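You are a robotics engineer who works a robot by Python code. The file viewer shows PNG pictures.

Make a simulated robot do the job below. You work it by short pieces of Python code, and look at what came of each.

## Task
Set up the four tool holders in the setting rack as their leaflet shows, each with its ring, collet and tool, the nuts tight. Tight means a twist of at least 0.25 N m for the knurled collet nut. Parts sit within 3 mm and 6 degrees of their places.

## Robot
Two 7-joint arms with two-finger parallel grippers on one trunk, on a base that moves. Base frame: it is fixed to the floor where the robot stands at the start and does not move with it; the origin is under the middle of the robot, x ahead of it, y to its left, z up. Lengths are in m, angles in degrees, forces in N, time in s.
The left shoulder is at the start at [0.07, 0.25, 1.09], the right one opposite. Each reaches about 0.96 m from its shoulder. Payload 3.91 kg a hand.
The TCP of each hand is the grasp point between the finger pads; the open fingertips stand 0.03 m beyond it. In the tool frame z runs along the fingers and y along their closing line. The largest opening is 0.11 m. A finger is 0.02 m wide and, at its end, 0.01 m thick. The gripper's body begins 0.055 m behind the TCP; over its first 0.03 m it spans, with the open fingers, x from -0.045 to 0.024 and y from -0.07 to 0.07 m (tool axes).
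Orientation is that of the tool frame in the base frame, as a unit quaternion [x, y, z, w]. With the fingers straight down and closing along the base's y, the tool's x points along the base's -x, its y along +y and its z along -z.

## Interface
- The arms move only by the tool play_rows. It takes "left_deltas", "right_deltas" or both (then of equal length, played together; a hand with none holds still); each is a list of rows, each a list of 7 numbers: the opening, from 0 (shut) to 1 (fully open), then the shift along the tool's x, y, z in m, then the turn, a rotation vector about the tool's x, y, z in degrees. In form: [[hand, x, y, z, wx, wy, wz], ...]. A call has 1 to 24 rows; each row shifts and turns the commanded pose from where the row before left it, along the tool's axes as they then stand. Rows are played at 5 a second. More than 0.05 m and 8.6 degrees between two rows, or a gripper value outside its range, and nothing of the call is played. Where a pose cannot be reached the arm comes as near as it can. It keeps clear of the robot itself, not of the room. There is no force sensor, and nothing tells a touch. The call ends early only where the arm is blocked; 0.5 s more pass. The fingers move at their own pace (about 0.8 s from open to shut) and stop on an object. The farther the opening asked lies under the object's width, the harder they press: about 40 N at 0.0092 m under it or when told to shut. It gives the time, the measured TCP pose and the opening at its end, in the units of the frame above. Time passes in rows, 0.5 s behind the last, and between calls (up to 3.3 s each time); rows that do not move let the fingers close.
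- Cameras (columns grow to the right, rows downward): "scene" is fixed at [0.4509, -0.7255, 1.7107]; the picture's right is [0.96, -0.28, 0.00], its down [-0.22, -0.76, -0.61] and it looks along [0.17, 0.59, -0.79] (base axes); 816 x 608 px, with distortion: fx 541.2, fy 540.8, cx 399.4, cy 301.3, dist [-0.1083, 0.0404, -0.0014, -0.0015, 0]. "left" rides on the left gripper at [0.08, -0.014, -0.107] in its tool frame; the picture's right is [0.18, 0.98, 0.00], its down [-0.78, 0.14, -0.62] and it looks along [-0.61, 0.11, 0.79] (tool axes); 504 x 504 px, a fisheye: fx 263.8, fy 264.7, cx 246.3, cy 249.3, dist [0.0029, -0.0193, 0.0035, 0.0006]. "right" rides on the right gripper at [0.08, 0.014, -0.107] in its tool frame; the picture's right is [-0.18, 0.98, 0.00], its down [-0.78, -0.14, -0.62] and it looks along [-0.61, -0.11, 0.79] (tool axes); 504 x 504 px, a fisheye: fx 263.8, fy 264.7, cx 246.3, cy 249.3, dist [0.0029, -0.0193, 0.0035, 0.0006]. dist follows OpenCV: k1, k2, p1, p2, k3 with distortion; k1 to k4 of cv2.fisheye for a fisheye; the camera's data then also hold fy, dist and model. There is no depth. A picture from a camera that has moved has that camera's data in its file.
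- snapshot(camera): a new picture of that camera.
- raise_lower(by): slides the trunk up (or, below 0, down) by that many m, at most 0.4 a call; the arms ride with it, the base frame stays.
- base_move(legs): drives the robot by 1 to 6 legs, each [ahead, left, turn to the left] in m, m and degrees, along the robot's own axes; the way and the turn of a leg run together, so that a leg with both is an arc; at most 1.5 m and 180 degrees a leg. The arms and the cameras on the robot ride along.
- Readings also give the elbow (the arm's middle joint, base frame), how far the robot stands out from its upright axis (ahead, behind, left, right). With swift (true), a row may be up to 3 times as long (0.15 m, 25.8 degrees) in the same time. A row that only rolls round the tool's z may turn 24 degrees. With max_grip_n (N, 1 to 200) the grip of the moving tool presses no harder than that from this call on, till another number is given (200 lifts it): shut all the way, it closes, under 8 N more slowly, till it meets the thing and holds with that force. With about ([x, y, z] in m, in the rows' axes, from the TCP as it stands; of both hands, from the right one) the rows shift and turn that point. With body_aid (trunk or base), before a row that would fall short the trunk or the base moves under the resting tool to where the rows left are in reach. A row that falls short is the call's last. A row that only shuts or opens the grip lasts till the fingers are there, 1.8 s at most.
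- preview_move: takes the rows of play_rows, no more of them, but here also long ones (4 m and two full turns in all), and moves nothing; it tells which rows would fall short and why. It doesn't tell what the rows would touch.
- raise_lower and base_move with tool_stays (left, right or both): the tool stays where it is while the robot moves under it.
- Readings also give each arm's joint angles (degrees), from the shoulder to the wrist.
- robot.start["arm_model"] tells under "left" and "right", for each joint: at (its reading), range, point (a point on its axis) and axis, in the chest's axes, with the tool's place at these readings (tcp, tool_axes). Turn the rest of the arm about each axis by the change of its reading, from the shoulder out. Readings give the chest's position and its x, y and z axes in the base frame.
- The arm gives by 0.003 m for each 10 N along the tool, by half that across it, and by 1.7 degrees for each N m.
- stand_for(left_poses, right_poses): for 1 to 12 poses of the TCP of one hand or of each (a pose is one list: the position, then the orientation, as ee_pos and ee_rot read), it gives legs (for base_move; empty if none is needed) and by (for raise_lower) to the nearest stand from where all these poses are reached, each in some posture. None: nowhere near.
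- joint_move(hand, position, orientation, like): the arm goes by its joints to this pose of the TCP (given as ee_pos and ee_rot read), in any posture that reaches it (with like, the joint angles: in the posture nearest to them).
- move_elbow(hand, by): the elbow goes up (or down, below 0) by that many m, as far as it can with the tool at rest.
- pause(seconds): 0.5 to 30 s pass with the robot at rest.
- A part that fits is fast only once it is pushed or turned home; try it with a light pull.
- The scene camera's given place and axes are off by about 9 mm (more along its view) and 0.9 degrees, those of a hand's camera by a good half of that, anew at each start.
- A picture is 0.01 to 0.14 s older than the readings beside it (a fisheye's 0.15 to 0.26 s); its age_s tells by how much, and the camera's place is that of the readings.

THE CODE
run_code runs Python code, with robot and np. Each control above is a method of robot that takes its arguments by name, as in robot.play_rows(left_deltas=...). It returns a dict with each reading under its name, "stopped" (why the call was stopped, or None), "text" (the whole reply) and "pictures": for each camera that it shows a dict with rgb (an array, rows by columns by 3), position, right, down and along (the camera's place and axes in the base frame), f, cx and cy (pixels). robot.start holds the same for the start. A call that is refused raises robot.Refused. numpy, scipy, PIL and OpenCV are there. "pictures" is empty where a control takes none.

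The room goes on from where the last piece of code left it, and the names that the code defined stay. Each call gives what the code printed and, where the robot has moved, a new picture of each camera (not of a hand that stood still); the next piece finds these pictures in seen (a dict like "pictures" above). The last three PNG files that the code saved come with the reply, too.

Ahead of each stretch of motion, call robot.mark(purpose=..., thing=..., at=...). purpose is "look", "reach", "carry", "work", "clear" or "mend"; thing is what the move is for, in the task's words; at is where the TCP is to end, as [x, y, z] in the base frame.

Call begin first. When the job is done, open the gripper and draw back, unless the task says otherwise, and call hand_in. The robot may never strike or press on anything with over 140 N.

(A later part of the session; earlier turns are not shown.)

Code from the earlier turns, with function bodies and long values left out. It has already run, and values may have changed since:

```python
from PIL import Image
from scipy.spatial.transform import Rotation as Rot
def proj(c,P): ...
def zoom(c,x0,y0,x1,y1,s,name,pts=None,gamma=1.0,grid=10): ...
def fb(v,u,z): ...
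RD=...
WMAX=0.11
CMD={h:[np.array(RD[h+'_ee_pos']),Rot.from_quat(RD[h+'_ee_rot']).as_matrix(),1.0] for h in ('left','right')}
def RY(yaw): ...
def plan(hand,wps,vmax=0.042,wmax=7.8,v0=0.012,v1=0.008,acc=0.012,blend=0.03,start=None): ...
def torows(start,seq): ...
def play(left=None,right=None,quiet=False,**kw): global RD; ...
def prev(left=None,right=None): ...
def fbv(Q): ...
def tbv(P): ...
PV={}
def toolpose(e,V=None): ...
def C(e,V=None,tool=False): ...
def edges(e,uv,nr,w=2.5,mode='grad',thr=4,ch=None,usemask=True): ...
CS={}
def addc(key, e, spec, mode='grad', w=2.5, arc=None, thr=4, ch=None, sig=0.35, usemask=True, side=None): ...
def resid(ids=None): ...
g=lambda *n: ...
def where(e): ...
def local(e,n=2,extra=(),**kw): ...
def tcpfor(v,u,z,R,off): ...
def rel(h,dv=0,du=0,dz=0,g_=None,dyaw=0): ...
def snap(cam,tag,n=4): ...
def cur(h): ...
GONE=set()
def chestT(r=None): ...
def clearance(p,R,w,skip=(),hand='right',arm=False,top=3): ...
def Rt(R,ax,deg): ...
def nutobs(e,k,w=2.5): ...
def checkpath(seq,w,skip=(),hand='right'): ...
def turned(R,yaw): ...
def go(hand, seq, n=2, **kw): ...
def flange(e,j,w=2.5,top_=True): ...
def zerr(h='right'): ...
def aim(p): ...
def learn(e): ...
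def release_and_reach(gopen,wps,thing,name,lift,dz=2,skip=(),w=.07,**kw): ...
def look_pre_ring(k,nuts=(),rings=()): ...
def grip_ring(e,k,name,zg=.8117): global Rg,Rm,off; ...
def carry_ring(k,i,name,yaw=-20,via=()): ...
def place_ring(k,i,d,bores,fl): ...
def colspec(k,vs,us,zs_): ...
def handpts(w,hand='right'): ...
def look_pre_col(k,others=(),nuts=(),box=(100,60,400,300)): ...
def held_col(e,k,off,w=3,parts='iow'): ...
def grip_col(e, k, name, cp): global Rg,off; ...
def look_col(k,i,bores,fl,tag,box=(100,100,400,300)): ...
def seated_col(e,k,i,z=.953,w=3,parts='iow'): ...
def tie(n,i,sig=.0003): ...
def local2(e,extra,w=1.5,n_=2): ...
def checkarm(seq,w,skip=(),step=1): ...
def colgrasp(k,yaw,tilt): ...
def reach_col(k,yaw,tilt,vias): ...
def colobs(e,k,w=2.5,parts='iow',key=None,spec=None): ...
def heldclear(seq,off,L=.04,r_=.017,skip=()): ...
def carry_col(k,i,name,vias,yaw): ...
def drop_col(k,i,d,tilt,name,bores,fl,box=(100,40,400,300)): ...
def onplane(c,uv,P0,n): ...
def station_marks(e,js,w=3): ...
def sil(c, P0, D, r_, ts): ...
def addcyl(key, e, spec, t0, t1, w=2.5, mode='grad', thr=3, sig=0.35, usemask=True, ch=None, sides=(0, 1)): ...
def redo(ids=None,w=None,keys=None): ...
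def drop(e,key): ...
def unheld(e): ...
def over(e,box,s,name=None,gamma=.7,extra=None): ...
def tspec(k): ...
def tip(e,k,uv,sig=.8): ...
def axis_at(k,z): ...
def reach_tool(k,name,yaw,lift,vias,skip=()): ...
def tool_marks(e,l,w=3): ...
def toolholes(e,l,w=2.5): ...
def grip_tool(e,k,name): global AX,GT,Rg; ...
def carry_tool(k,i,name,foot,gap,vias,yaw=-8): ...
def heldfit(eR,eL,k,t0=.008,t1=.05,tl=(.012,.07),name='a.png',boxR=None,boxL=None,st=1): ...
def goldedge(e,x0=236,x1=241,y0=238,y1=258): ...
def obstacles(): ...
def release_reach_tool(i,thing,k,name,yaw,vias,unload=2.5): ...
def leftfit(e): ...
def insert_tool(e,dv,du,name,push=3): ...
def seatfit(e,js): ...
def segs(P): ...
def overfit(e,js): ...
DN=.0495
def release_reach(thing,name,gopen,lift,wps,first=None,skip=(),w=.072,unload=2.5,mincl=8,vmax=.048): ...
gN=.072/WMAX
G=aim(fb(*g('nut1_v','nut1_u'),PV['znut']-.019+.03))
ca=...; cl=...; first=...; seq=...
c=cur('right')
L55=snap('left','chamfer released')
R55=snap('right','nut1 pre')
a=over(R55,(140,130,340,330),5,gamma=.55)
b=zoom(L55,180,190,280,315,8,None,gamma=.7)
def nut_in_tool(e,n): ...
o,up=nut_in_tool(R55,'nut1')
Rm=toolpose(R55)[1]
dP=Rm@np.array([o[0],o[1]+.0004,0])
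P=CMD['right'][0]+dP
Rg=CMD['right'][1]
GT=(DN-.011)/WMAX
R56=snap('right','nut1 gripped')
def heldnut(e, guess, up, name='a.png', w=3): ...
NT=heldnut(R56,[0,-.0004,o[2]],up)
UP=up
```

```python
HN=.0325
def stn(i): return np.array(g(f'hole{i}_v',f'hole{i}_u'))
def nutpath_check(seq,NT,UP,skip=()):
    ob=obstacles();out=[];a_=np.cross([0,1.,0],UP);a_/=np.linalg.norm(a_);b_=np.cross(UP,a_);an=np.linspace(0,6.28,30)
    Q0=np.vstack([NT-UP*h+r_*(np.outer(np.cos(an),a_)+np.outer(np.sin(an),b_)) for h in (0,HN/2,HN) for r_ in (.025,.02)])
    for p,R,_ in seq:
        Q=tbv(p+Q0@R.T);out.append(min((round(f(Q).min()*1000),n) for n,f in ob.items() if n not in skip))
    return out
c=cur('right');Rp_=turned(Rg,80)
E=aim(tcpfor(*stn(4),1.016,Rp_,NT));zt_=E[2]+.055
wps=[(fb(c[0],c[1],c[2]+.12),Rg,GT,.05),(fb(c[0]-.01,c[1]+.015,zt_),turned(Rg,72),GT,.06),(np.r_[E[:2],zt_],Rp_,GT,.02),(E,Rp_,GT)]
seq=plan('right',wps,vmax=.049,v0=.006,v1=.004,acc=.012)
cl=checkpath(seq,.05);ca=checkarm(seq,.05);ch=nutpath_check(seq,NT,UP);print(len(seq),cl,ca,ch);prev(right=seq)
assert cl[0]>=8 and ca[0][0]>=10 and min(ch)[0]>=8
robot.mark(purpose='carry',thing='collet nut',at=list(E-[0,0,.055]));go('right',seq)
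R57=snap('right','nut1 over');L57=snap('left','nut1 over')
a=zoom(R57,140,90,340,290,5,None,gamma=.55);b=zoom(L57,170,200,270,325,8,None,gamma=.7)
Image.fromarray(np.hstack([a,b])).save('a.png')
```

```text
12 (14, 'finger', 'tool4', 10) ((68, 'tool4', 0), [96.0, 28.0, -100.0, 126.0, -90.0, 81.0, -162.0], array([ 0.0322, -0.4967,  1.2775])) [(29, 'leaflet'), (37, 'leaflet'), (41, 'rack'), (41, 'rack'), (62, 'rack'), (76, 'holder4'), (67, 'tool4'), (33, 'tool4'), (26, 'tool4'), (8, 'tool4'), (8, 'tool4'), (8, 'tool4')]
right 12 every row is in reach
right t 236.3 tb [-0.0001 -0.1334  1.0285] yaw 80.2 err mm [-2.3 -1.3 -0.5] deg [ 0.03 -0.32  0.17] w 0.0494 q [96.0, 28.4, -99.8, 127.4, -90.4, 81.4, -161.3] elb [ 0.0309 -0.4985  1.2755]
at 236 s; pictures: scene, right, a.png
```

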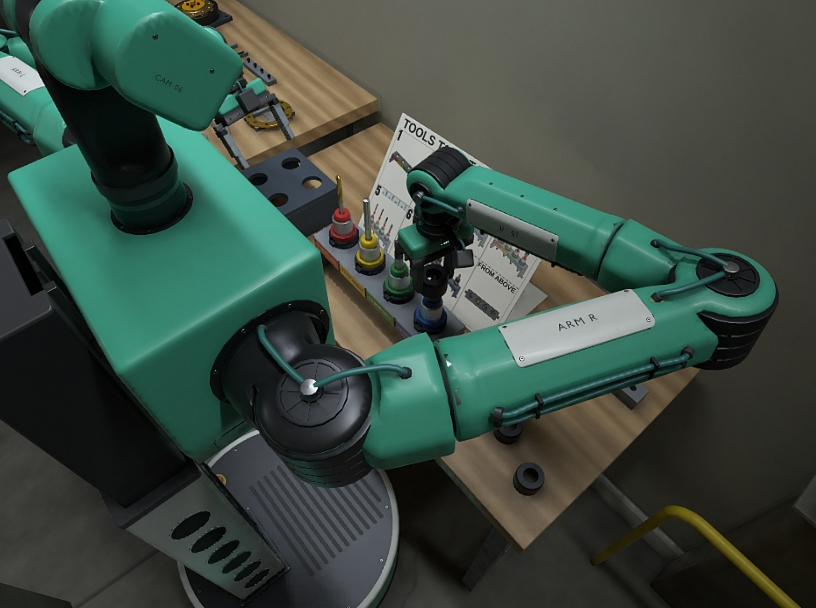

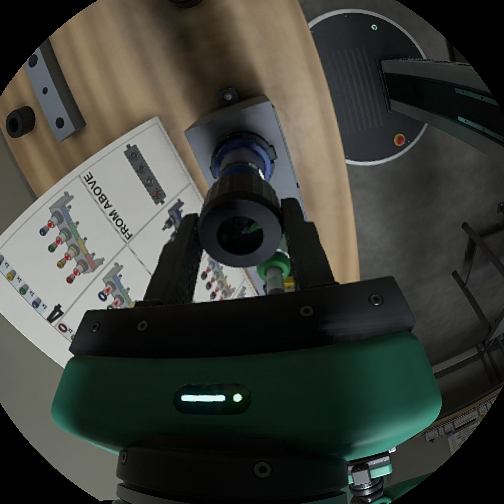

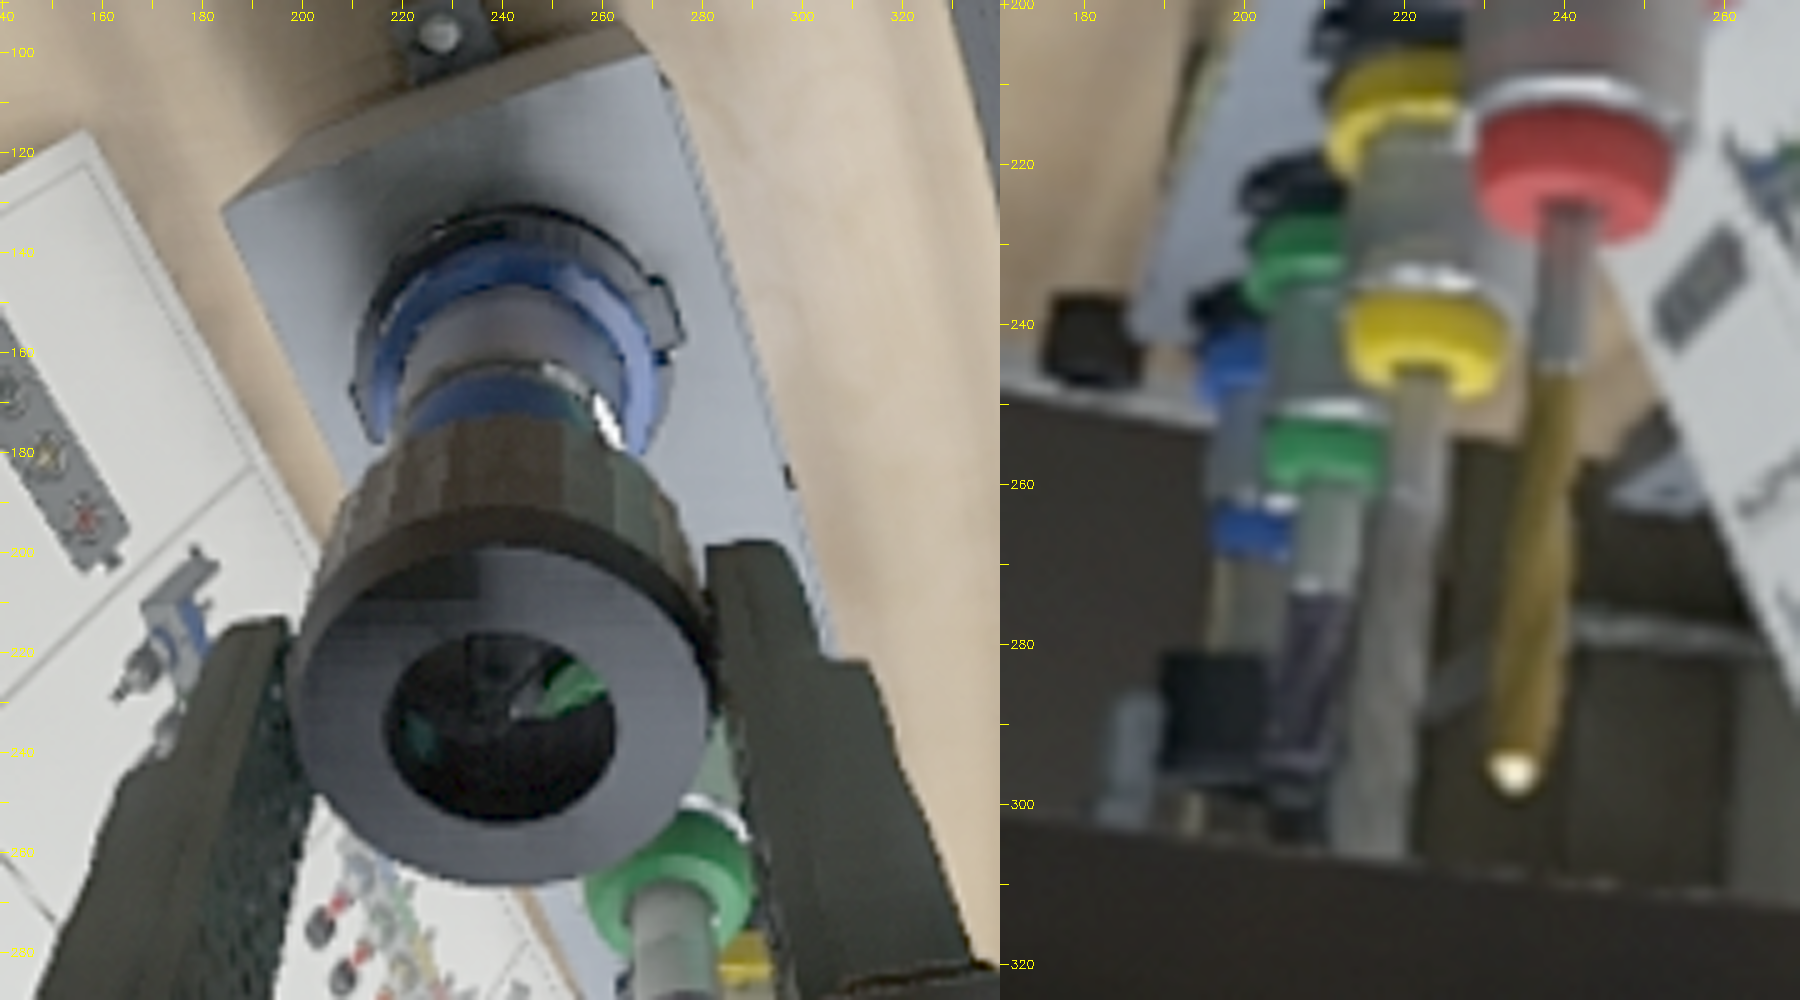

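```python
e=R57
for n,zn in (('rackc','zr'),('rackc2','zr'),('rackd','zr'),('lb','zt'),('bolt','bolt_z'),('blk1','zblk')): print(n,np.array(g(n+'_v',n+'_u',zn))*1000,proj(C(e),fbv(g(n+'_v',n+'_u',zn)))[0])
flange(e,4,w=3,top_=False);nutobs(e,'nut4',3);toolholes(e,['tEnd','tDrill','tCham'])
seated_col(e,'B',4,parts='w');CS[(e['id'],'scBw')][2]['side']=('near',40);seated_col(e,'G',3,parts='w')
local(e,w=1.5);where(e);resid([e['id']])
a=over(e,(0,30,330,300),4,'a.png',gamma=.6)
NT2=heldnut(e,NT,UP,None)
p,R=toolpose(e);print('nut top',tbv(p+R@NT2)[0]*1000,'bottom',tbv(p+R@(NT2-UP*HN))[0]*1000,'station',stn(4)*1000)
```

```text
rackc [ 48.7923 185.678  879.6213] [281.1582 338.9001]
rackc2 [-40.4206 187.1628 879.6213] [330.1935 327.7377]
rackd [ -43.     -183.      879.6213] [268.4766  99.2142]
lb [ 290.2097 -200.7131  780.4773] [ 69.4572 174.935 ]
bolt [  4.3159 198.2155 785.6862] [300.1283 298.421 ]
blk1 [ 246.5896 -484.9207  811.6529] [11.7972 31.1039]
109 right TCP [  -1.3 -133.2 1029. ] yaw 80.12 lean v,u [ 0.22 -0.18] reading [  -0.1 -133.4 1028.5] corr [-0.43  0.05 -0.27 -0.94 -0.98 -0.66]
109:read n3 0.69; 109:flb4 n7 0.17; 109:nut4i n5 0.13; 109:htEnd n5 0.12; 109:htDrill n4 0.19; 109:scBw n9 0.32; 
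nut top in tool [ 0.202  -0.747  10.8946] n [60, 57] rms 0.2335371660312054
nut top [  -0.5884 -133.5676 1018.0785] bottom [  -0.5502 -133.6286  985.5786] station [   0.8209 -133.0645]
at 236 s; pictures: a.png
```

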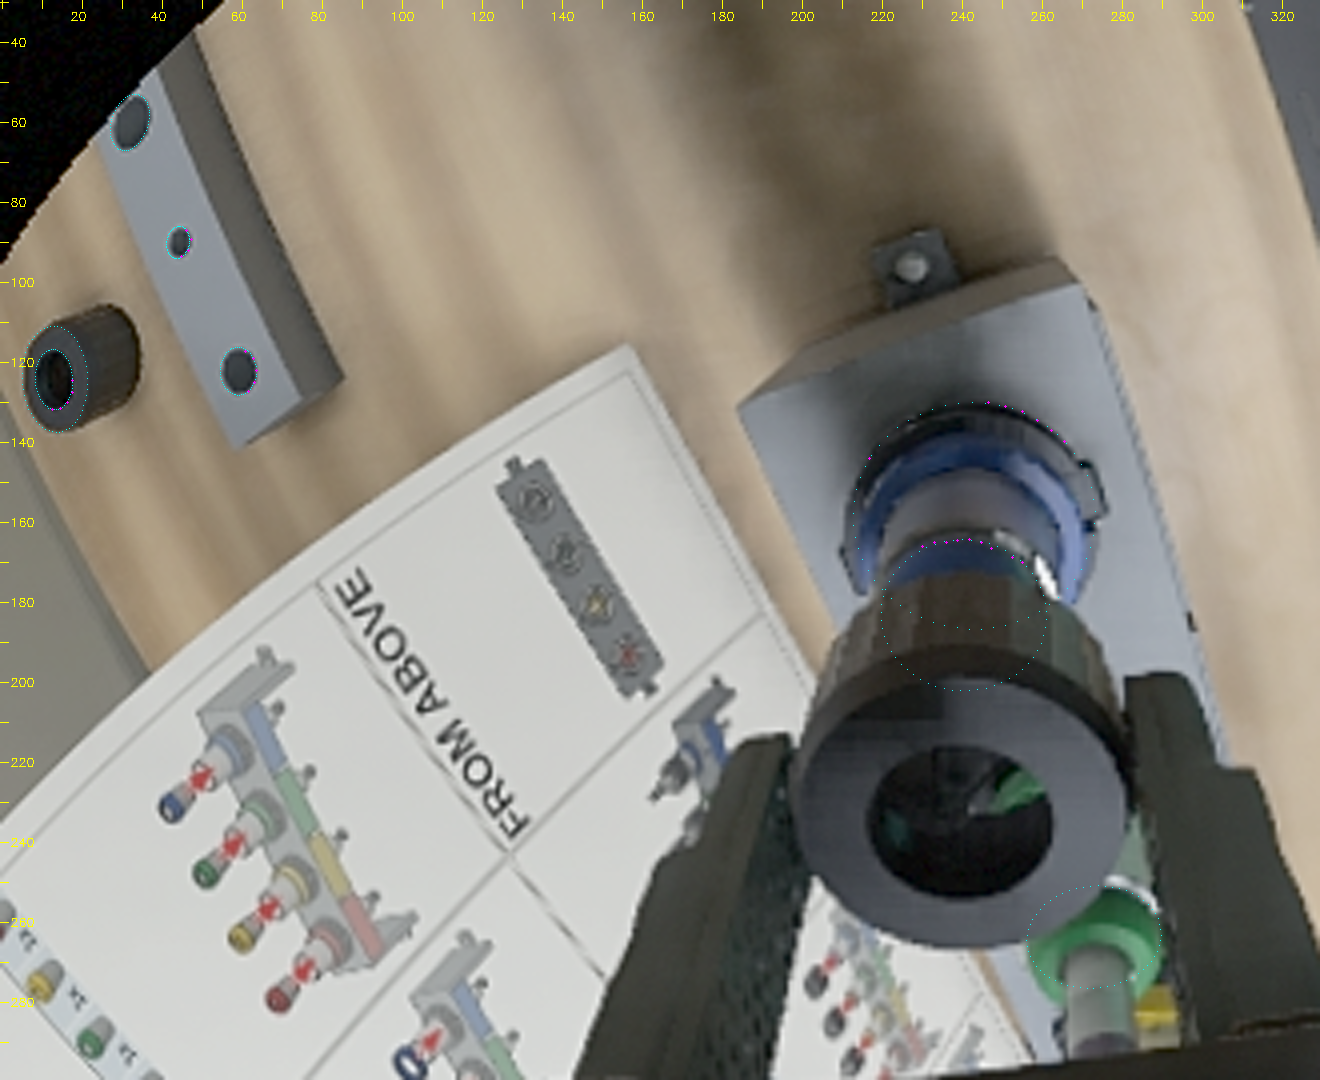

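```python
NT=NT2;learn(R57);z0=zerr()
seq=[rel('right',.9,.4,-1.5)]+[rel('right',1.2,.5,-d) for d in (5,11,19,27,34,39,42.5,45,47,49)]
go('right',seq);print(z0,zerr())
R58=snap('right','nut1 on');L58=snap('left','nut1 on')
def nutview(e,eL,name='a.png',boxL=(170,200,270,325)):
    a=zoom(e,140,110,340,310,5,None,gamma=.55);b=zoom(eL,*boxL,8,None,gamma=.7);Image.fromarray(np.hstack([a,b])).save(name)
nutview(R58,L58)
flange(R58,4,w=3,top_=False);nutobs(R58,'nut4',3);toolholes(R58,['tEnd','tDrill']);local(R58,w=1.5);where(R58);resid([R58['id']])
def nutpose(e):
    x=heldnut(e,NT,UP,None);p,R=toolpose(e);print('nut top',tbv(p+R@x)[0]*1000);return x
nutpose(R58)
```

```text
bias [-3.5 -1.2 -0.1]
right t 239.0 tb [ 0.0022 -0.1336  0.979 ] yaw 80.2 err mm [-1.2 -2.  -1. ] deg [ 0.03 -0.32  0.17] w 0.0494 q [91.2, 27.7, -103.7, 126.0, -97.3, 78.9, -161.0] elb [ 0.0348 -0.4958  1.2427]
-0.5353024445671206 -1.0353024445670655
111 right TCP [   1.1 -133.3  979.4] yaw 80.14 lean v,u [ 0.05 -0.17] reading [   2.2 -133.6  979. ] corr [-0.46 -0.75 -0.63 -2.25  3.37 -0.66]
111:read n3 0.64; 111:flb4 n7 0.24; 111:htEnd n5 0.19; 
nut top in tool [ 0.271  -0.7107 10.8533] n [29, 50] rms 0.26130879761413295
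nut top [   1.7949 -133.73    968.5816]
at 239 s; pictures: scene, right, a.png
```

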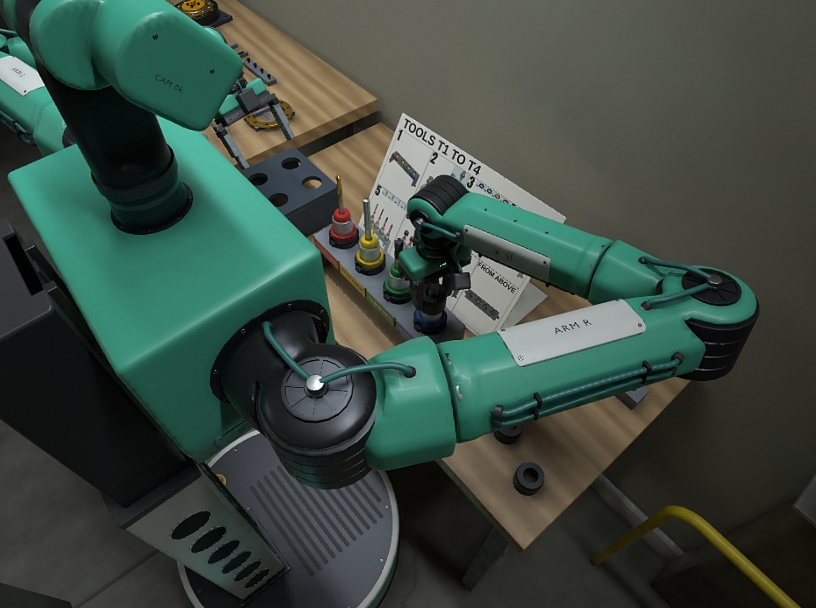

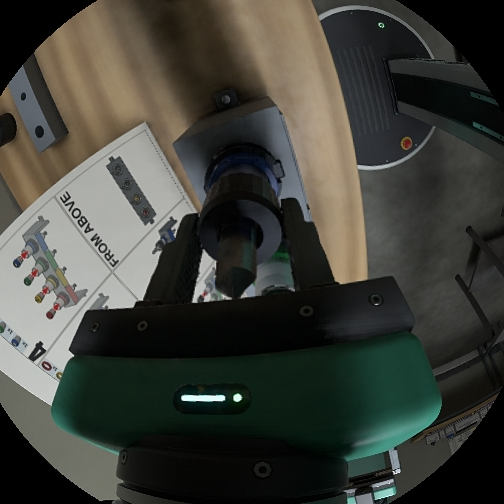

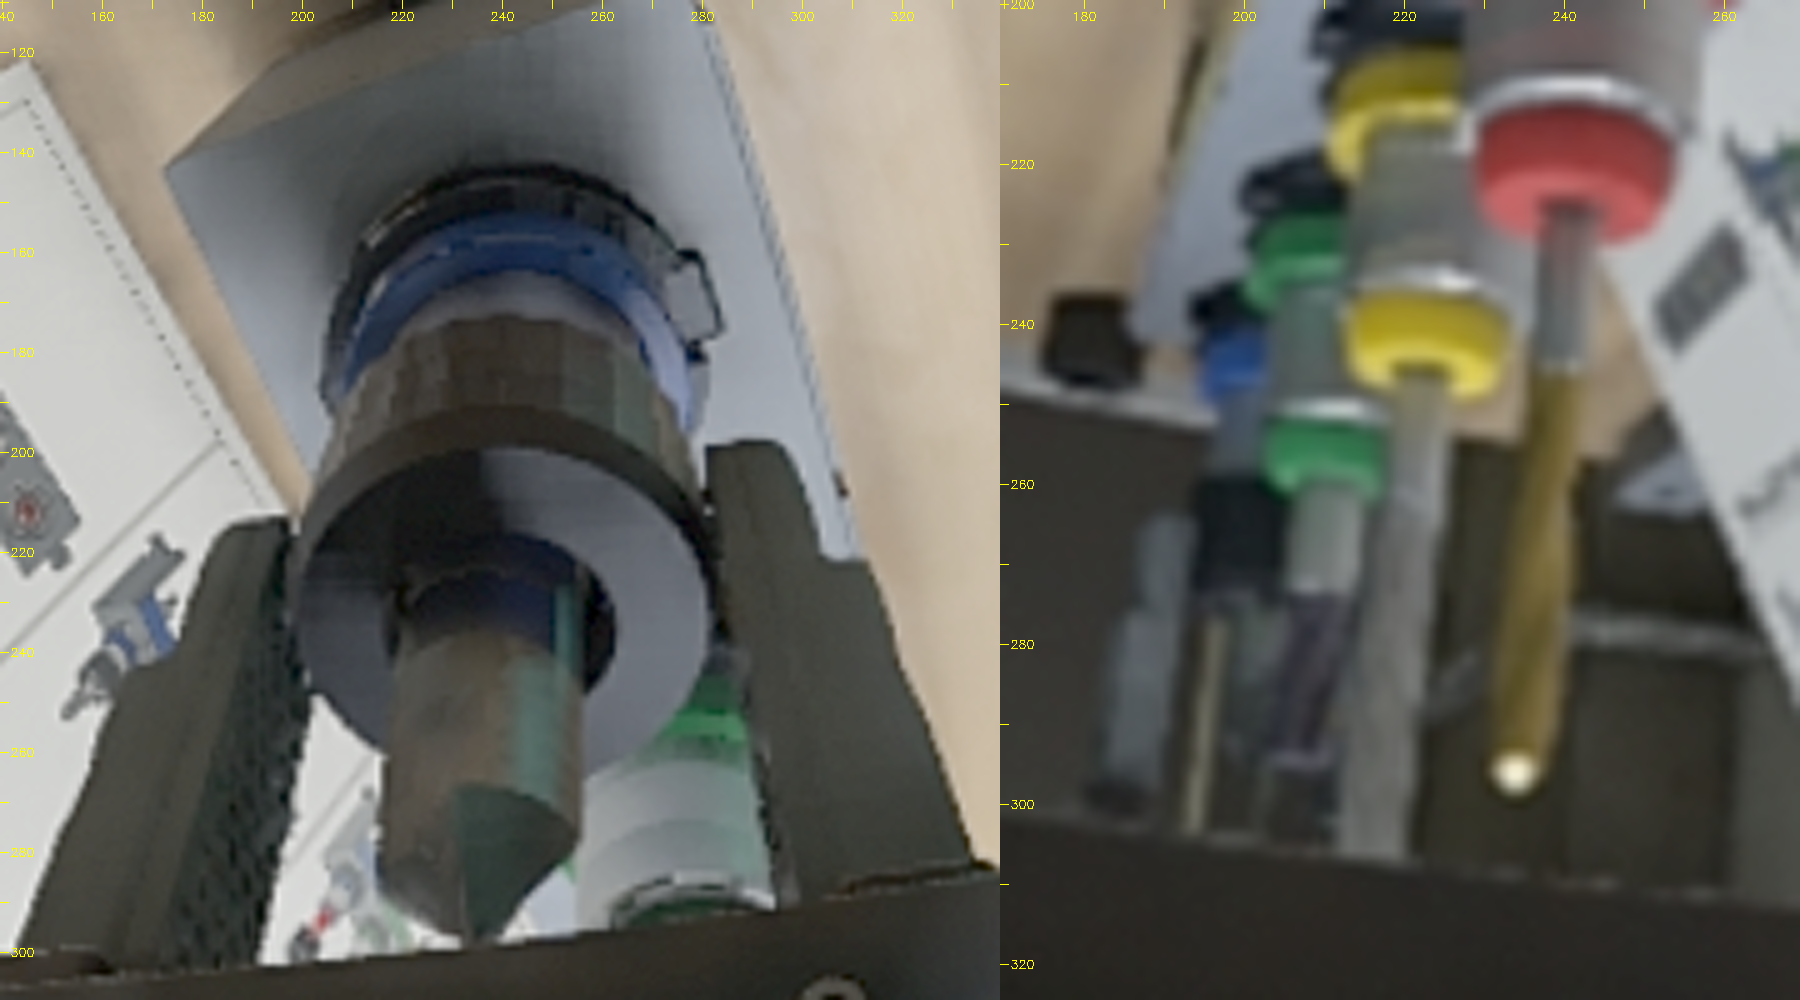

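```python
seq=[rel('right',-.6,.4,-d) for d in (2,4,6,8)]
go('right',seq);print(zerr())
R59=snap('right','nut1 on');L59=snap('left','nut1 on')
nutview(R59,L59)
def fit4(e):
    flange(e,4,w=3,top_=False);nutobs(e,'nut4',3);toolholes(e,['tEnd','tDrill']);local(e,w=1.5);where(e);resid([e['id']])
fit4(R59);nutpose(R59)
```

```text
right t 240.2 tb [ 0.0008 -0.1328  0.9747] yaw 80.2 err mm [-2.  -1.6  2.7] deg [ 0.02 -0.16  0.17] w 0.0494 q [90.7, 27.5, -104.0, 125.7, -97.8, 78.7, -161.0] elb [ 0.0361 -0.4922  1.241 ]
2.664697555432971
113 right TCP [   0.9 -132.9  974.7] yaw 80.11 lean v,u [-0.   -0.19] reading [   0.8 -132.8  974.7] corr [-1.38 -0.49 -0.12 -1.24  2.25  0.32]
113:read n3 0.12; 113:flb4 n7 0.52; 113:htEnd n5 0.15; 
nut top in tool [ 0.1167 -0.7369 10.9974] n [27, 46] rms 0.2285913429337166
nut top [   1.6535 -133.1924  963.7284]
at 240 s; pictures: scene, right, a.png
```

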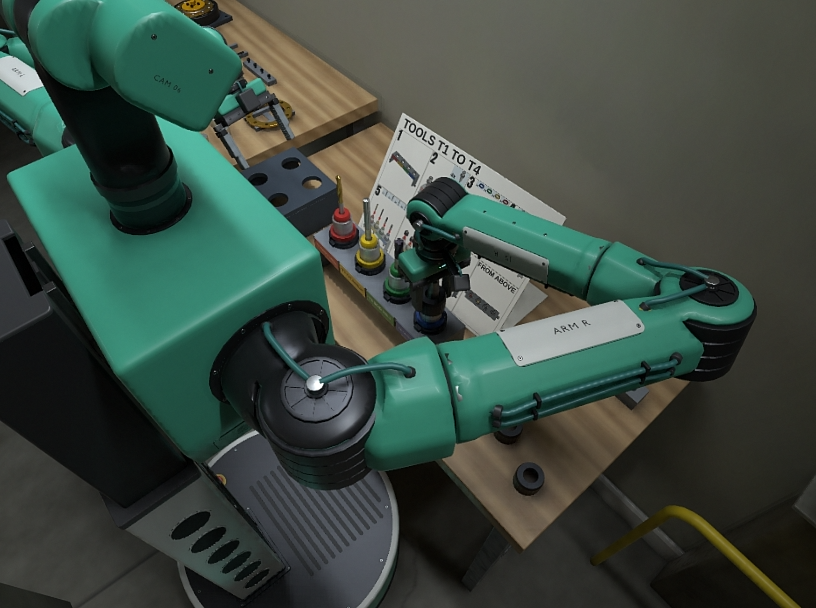

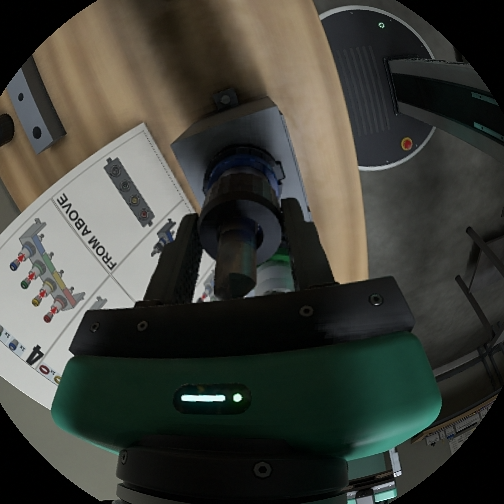

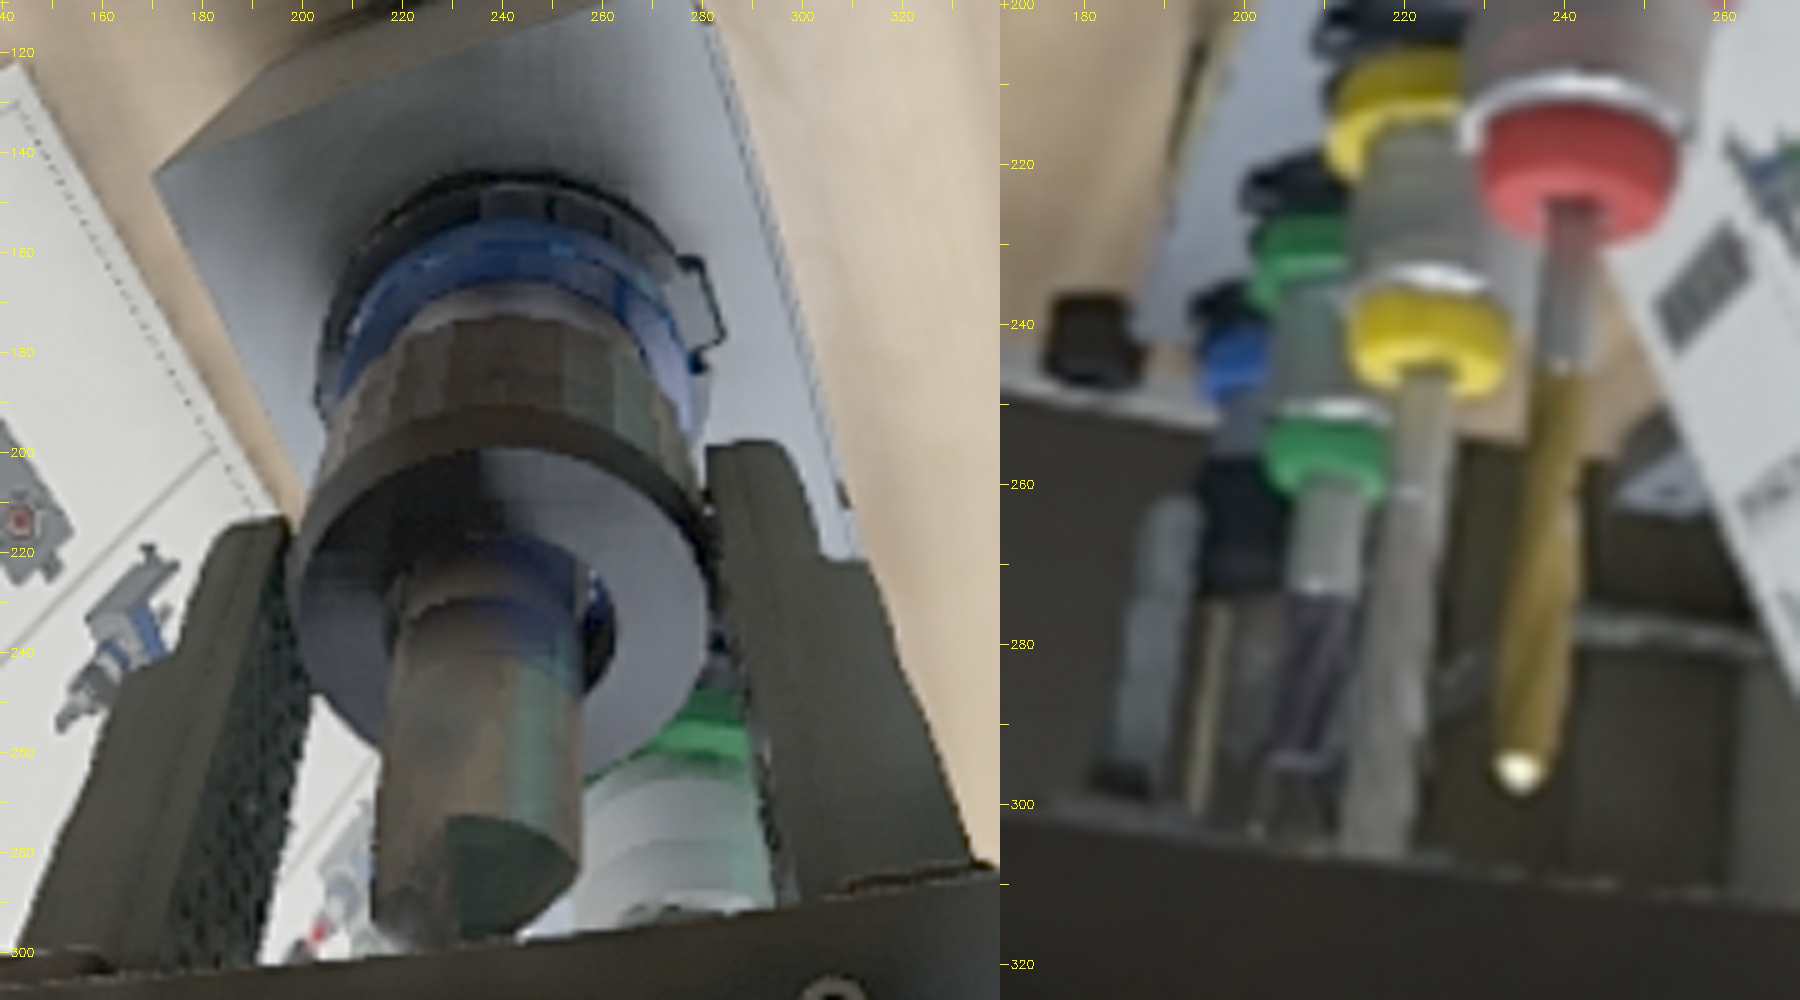

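```python
def rollseq(total,g_=None,vmax=23.5,start=None,ramp=(10,18)):
    # pure roll about the tool's z (positive = clockwise seen from above when the fingers point down)
    p,R,g0=start or CMD['right'];g_=g0 if g_ is None else g_;T=abs(total)
    n=max(0,int(np.ceil((T-2*sum(ramp))/vmax)));st=np.array(list(ramp)+[vmax]*n+list(ramp[::-1]),float);st*=T/st.sum()
    return [(p,Rt(R,'z',np.sign(total)*a),g_) for a in np.cumsum(st)]
def yawlag():
    Rm=Rot.from_quat(RD['right_ee_rot']).as_matrix();return np.degrees(Rot.from_matrix(Rm@CMD['right'][1].T).as_rotvec()[2])
seq=rollseq(126);print(np.round(torows(CMD['right'],seq),4))
robot.mark(purpose='work',thing='collet nut',at=list(toolpose(R59)[0]))
go('right',seq,n=1);print('lag',yawlag(),zerr())
R60=snap('right','nut1 turn');L60=snap('left','nut1 turn');nutview(R60,L60)
```

```text
[[ 0.35    0.      0.      0.      0.      0.      9.9605]
 [ 0.35    0.      0.      0.      0.      0.     17.9289]
 [ 0.35    0.      0.      0.      0.      0.     23.4071]
 [ 0.35    0.      0.      0.      0.      0.     23.4071]
 [ 0.35    0.      0.      0.      0.      0.     23.4071]
 [ 0.35    0.      0.      0.      0.      0.     17.9289]
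 [ 0.35    0.      0.      0.      0.      0.      9.9605]]
right t 242.0 tb [ 0.0016 -0.1344  0.9733] yaw -46.0 err mm [-1.2 -3.3  1.3] deg [-0.29 -0.29  0.01] w 0.0494 q [85.1, 28.6, -98.3, 125.8, -100.0, 84.2, -35.8] elb [ 0.0336 -0.5004  1.2064]
lag 0.011917855279549115 1.2646975554330142
at 242 s; pictures: scene, right, a.png
```

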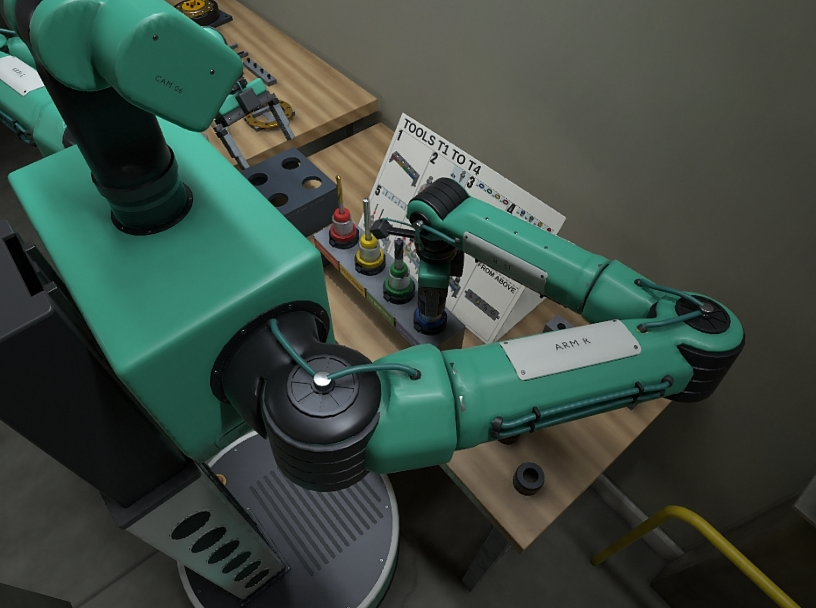

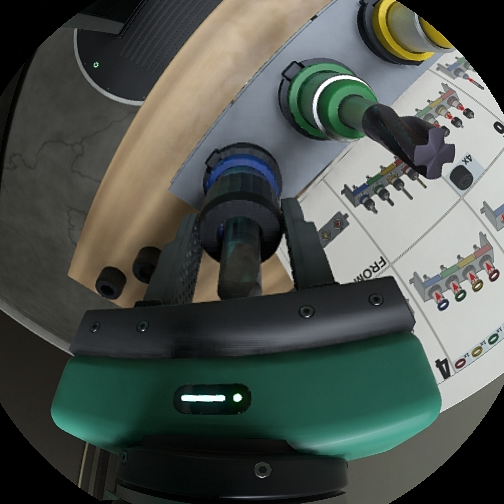

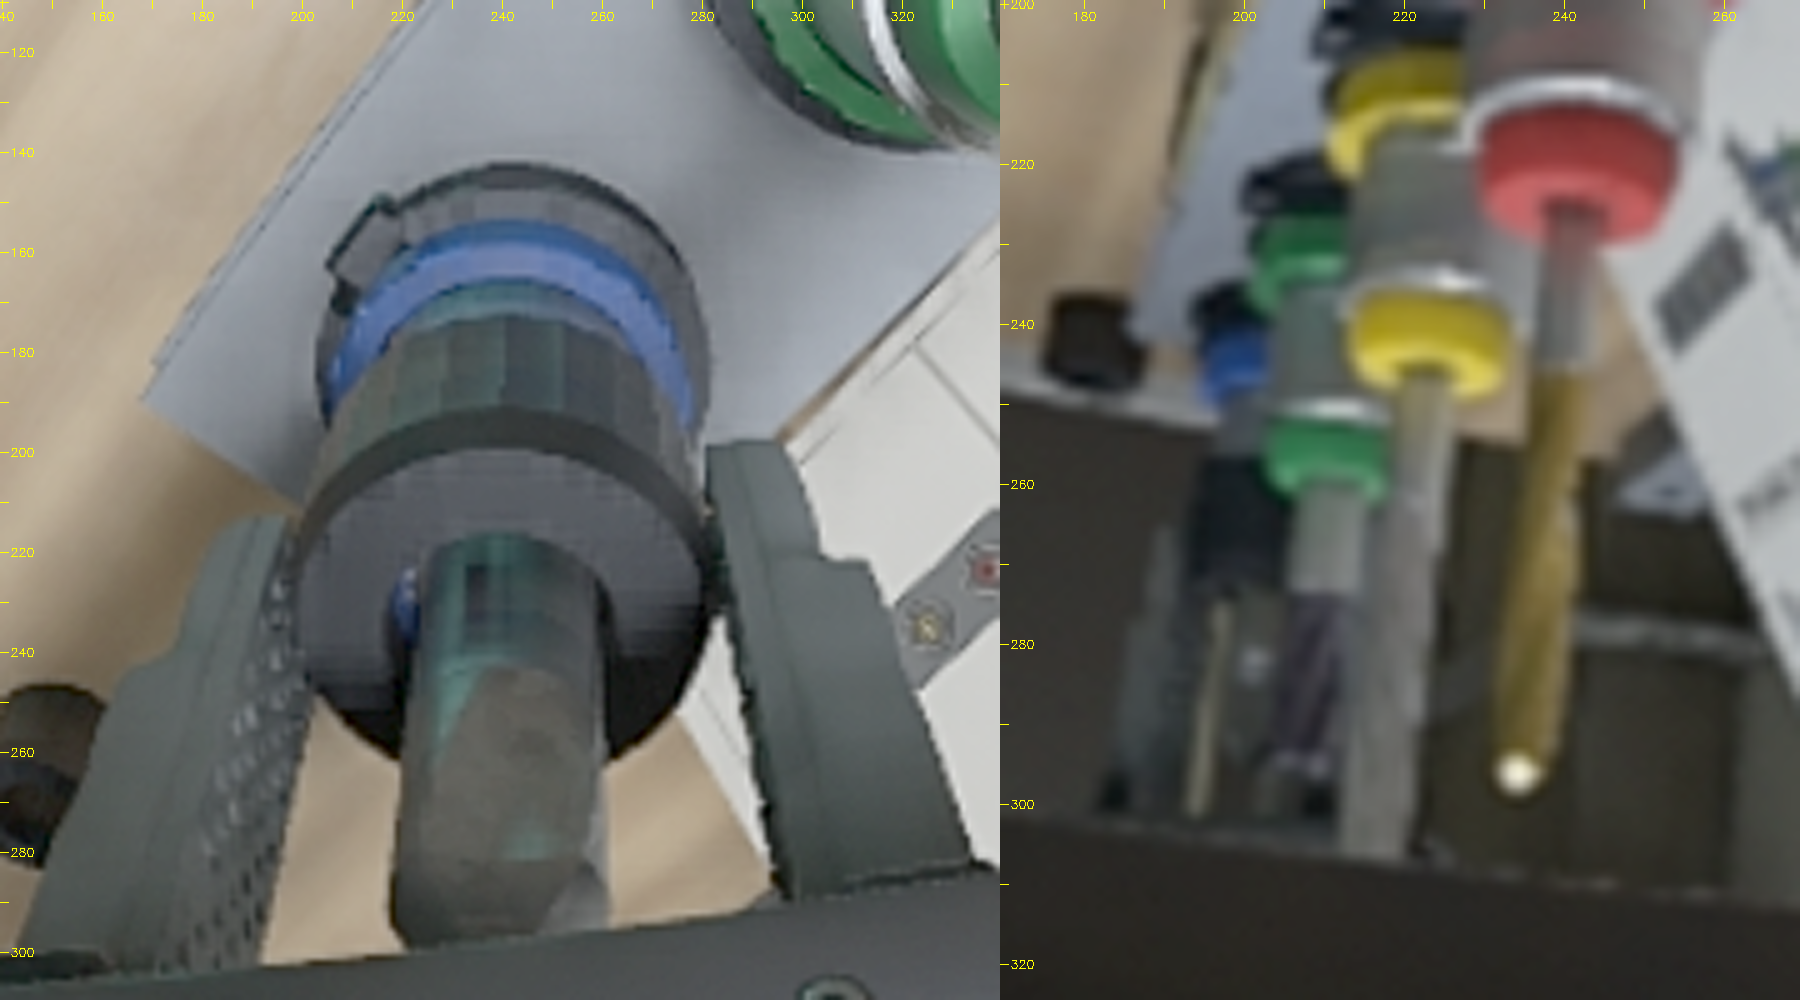

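```python
def fitrack(e,held,w=3):
    # marks that are in view and not hidden
    c=C(e);n=0
    for j in (1,2,3,4):
        uv=proj(c,fbv([*stn(j),.89]))[0]
        if np.hypot(*(uv-[246,249]))>215 or uv[1]>270: continue
        flange(e,j,w=w,top_=False)
        if j!=held and j not in NUTTED:
            k='RYGB'[j-1];seated_col(e,k,j,w=w,parts='w');addc(f'ro{j}',e,(f'hole{j}_v',f'hole{j}_u','zh','rro'),mode='-',w=2,side=('near',70),thr=15)
    local(e,w=1.5);where(e);resid([e['id']])
NUTTED=set()
fitrack(R60,4);nutpose(R60);over(R60,(120,0,480,300),4,'a.png',gamma=.6);print(chestT()[0])
```

```text
115 right TCP [   1.5 -133.1  973.8] yaw -45.91 lean v,u [ 0.19 -0.21] reading [   1.6 -134.4  973.3] corr [ 0.45 -0.03 -0.51  1.54  0.24 -0.01]
115:read n3 0.97; 115:flb4 n14 0.14; 
nut top in tool [-0.1733 -0.8221 11.447 ] n [28, 47] rms 0.2804047205471625
nut top [   1.0244 -133.8861  962.329 ]
[ 0.2858 -0.3044  1.2416]
at 242 s; pictures: a.png
```

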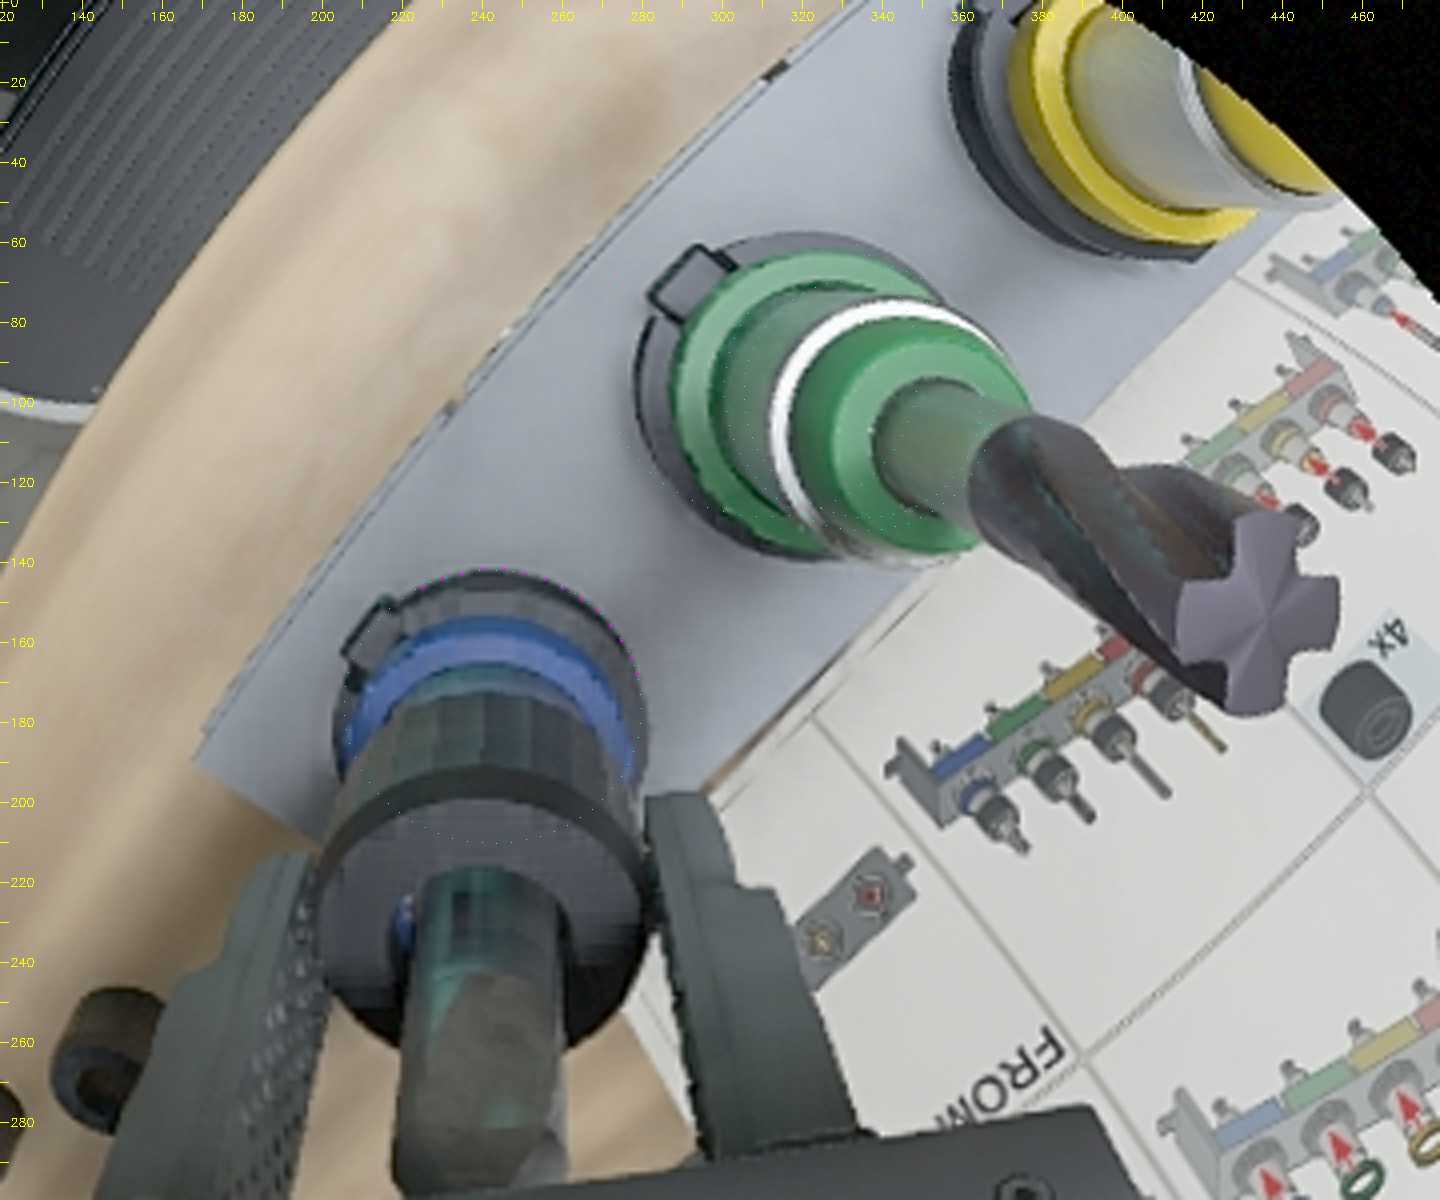

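```python
for k in [k for k in list(CS) if k[0]==R60['id']]: drop(R60,k[1])
R61=snap('right','nut1 turn');L61=snap('left','nut1 turn')
fitrack(R61,4);nutpose(R61);over(R61,(120,0,480,300),3,'a.png',gamma=.6)
def vedge(e,x0,x1,y0,y1,ch=None):
    im=e['rgb'].astype(float)[y0:y1,x0:x1].mean(1).mean(1);d=np.abs(np.diff(im));i=np.argmax(d);lo=max(i-2,0);w=d[lo:i+3];return y0+.5+(np.arange(lo,lo+len(w))*w).sum()/w.sum()
for e in (L58,L59,L60,L61): print(vedge(e,197,202,252,263),vedge(e,207,213,255,257+0) if 0 else '',vedge(e,208,214,269,277),vedge(e,178,184,232,241))
```

```text
117 right TCP [   1.5 -133.1  973.8] yaw -45.91 lean v,u [ 0.19 -0.21] reading [   1.6 -134.4  973.3] corr [ 0.45 -0.03 -0.51  1.55  0.23 -0.01]
117:read n3 0.97; 117:flb4 n14 0.13; 
nut top in tool [-0.1673 -0.8234 11.461 ] n [28, 46] rms 0.2771194516722406
nut top [   1.0202 -133.8839  962.3188]
258.4169741697417  273.58024691358025 235.92184300341296
256.39193825042884  273.5161538461538 235.8638184245661
256.3579766536965  273.4778812572759 235.92877291960508
256.3291746641075  273.5103092783505 235.91948579161027
at 242 s; pictures: a.png
```

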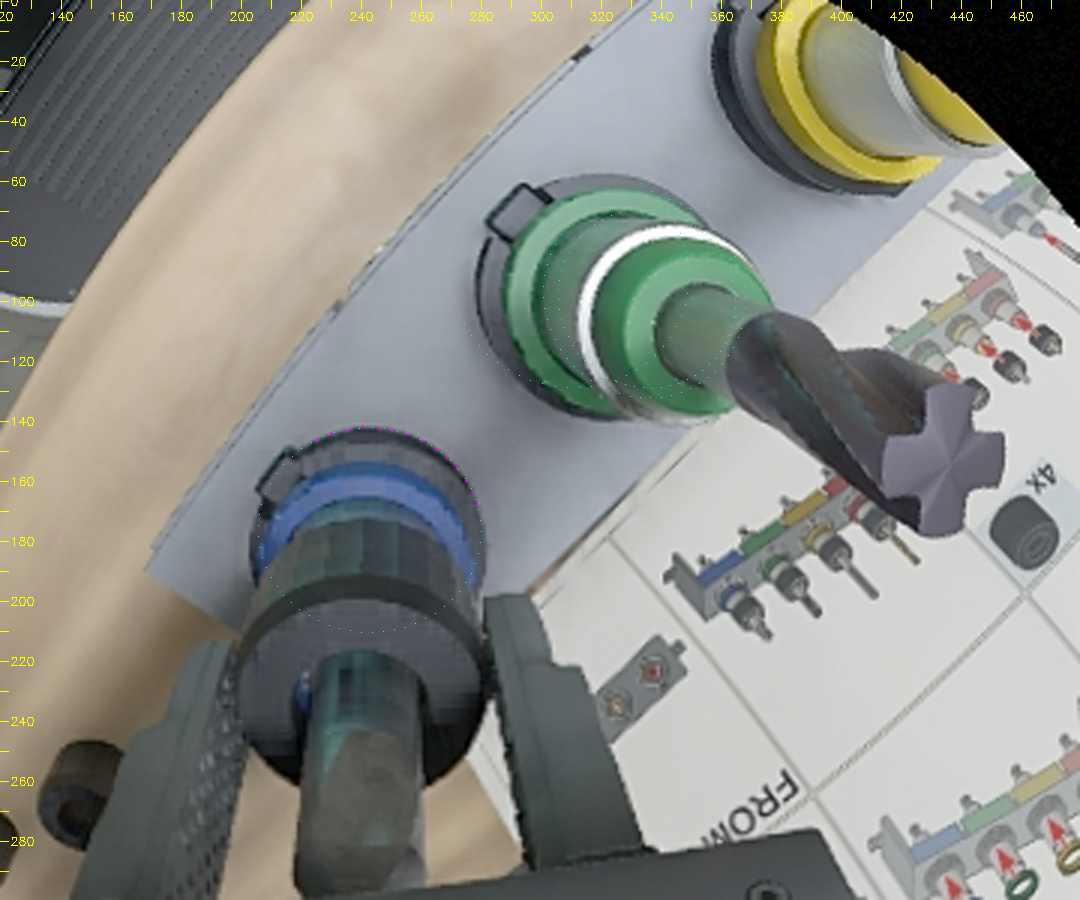

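```python
for k in [k for k in list(CS) if k[0]==R61['id']]: drop(R61,k[1])
seq=rollseq(200);prev(right=seq)
go('right',seq,n=2);print('lag',yawlag(),zerr())
R62=snap('right','nut1 turn');L62=snap('left','nut1 turn');nutview(R62,L62)
fitrack(R62,4);nutpose(R62)
for e in (L59,L61,L62): print(vedge(e,197,202,252,263),vedge(e,208,214,269,277),vedge(e,178,184,232,241))
```

```text
right 11 every row is in reach
right t 244.7 tb [ 0.0006 -0.1328  0.9723] yaw 114.2 err mm [-2.2 -1.6  0.3] deg [0.15 0.06 0.23] w 0.0494 q [70.3, 28.9, -83.3, 125.8, -105.9, 97.4, 160.8] elb [ 0.0115 -0.5025  1.1209]
lag 0.23274465599660712 0.2646975554330133
119 right TCP [   0.1 -133.   972.2] yaw 114.33 lean v,u [-0.06  0.1 ] reading [   0.6 -132.8  972.3] corr [-0.55  0.83  0.24  0.99  1.91  0.01]
119:read n3 0.51; 119:flb4 n5 0.32; 
nut top in tool [ 0.219  -0.8175 10.7239] n [30, 40] rms 0.28377984592778316
nut top [   0.9381 -132.869   961.5231]
256.39193825042884 273.5161538461538 235.8638184245661
256.3291746641075 273.5103092783505 235.91948579161027
255.40384615384616 273.49914015477214 235.8774647887324
at 245 s; pictures: scene, right, a.png
```

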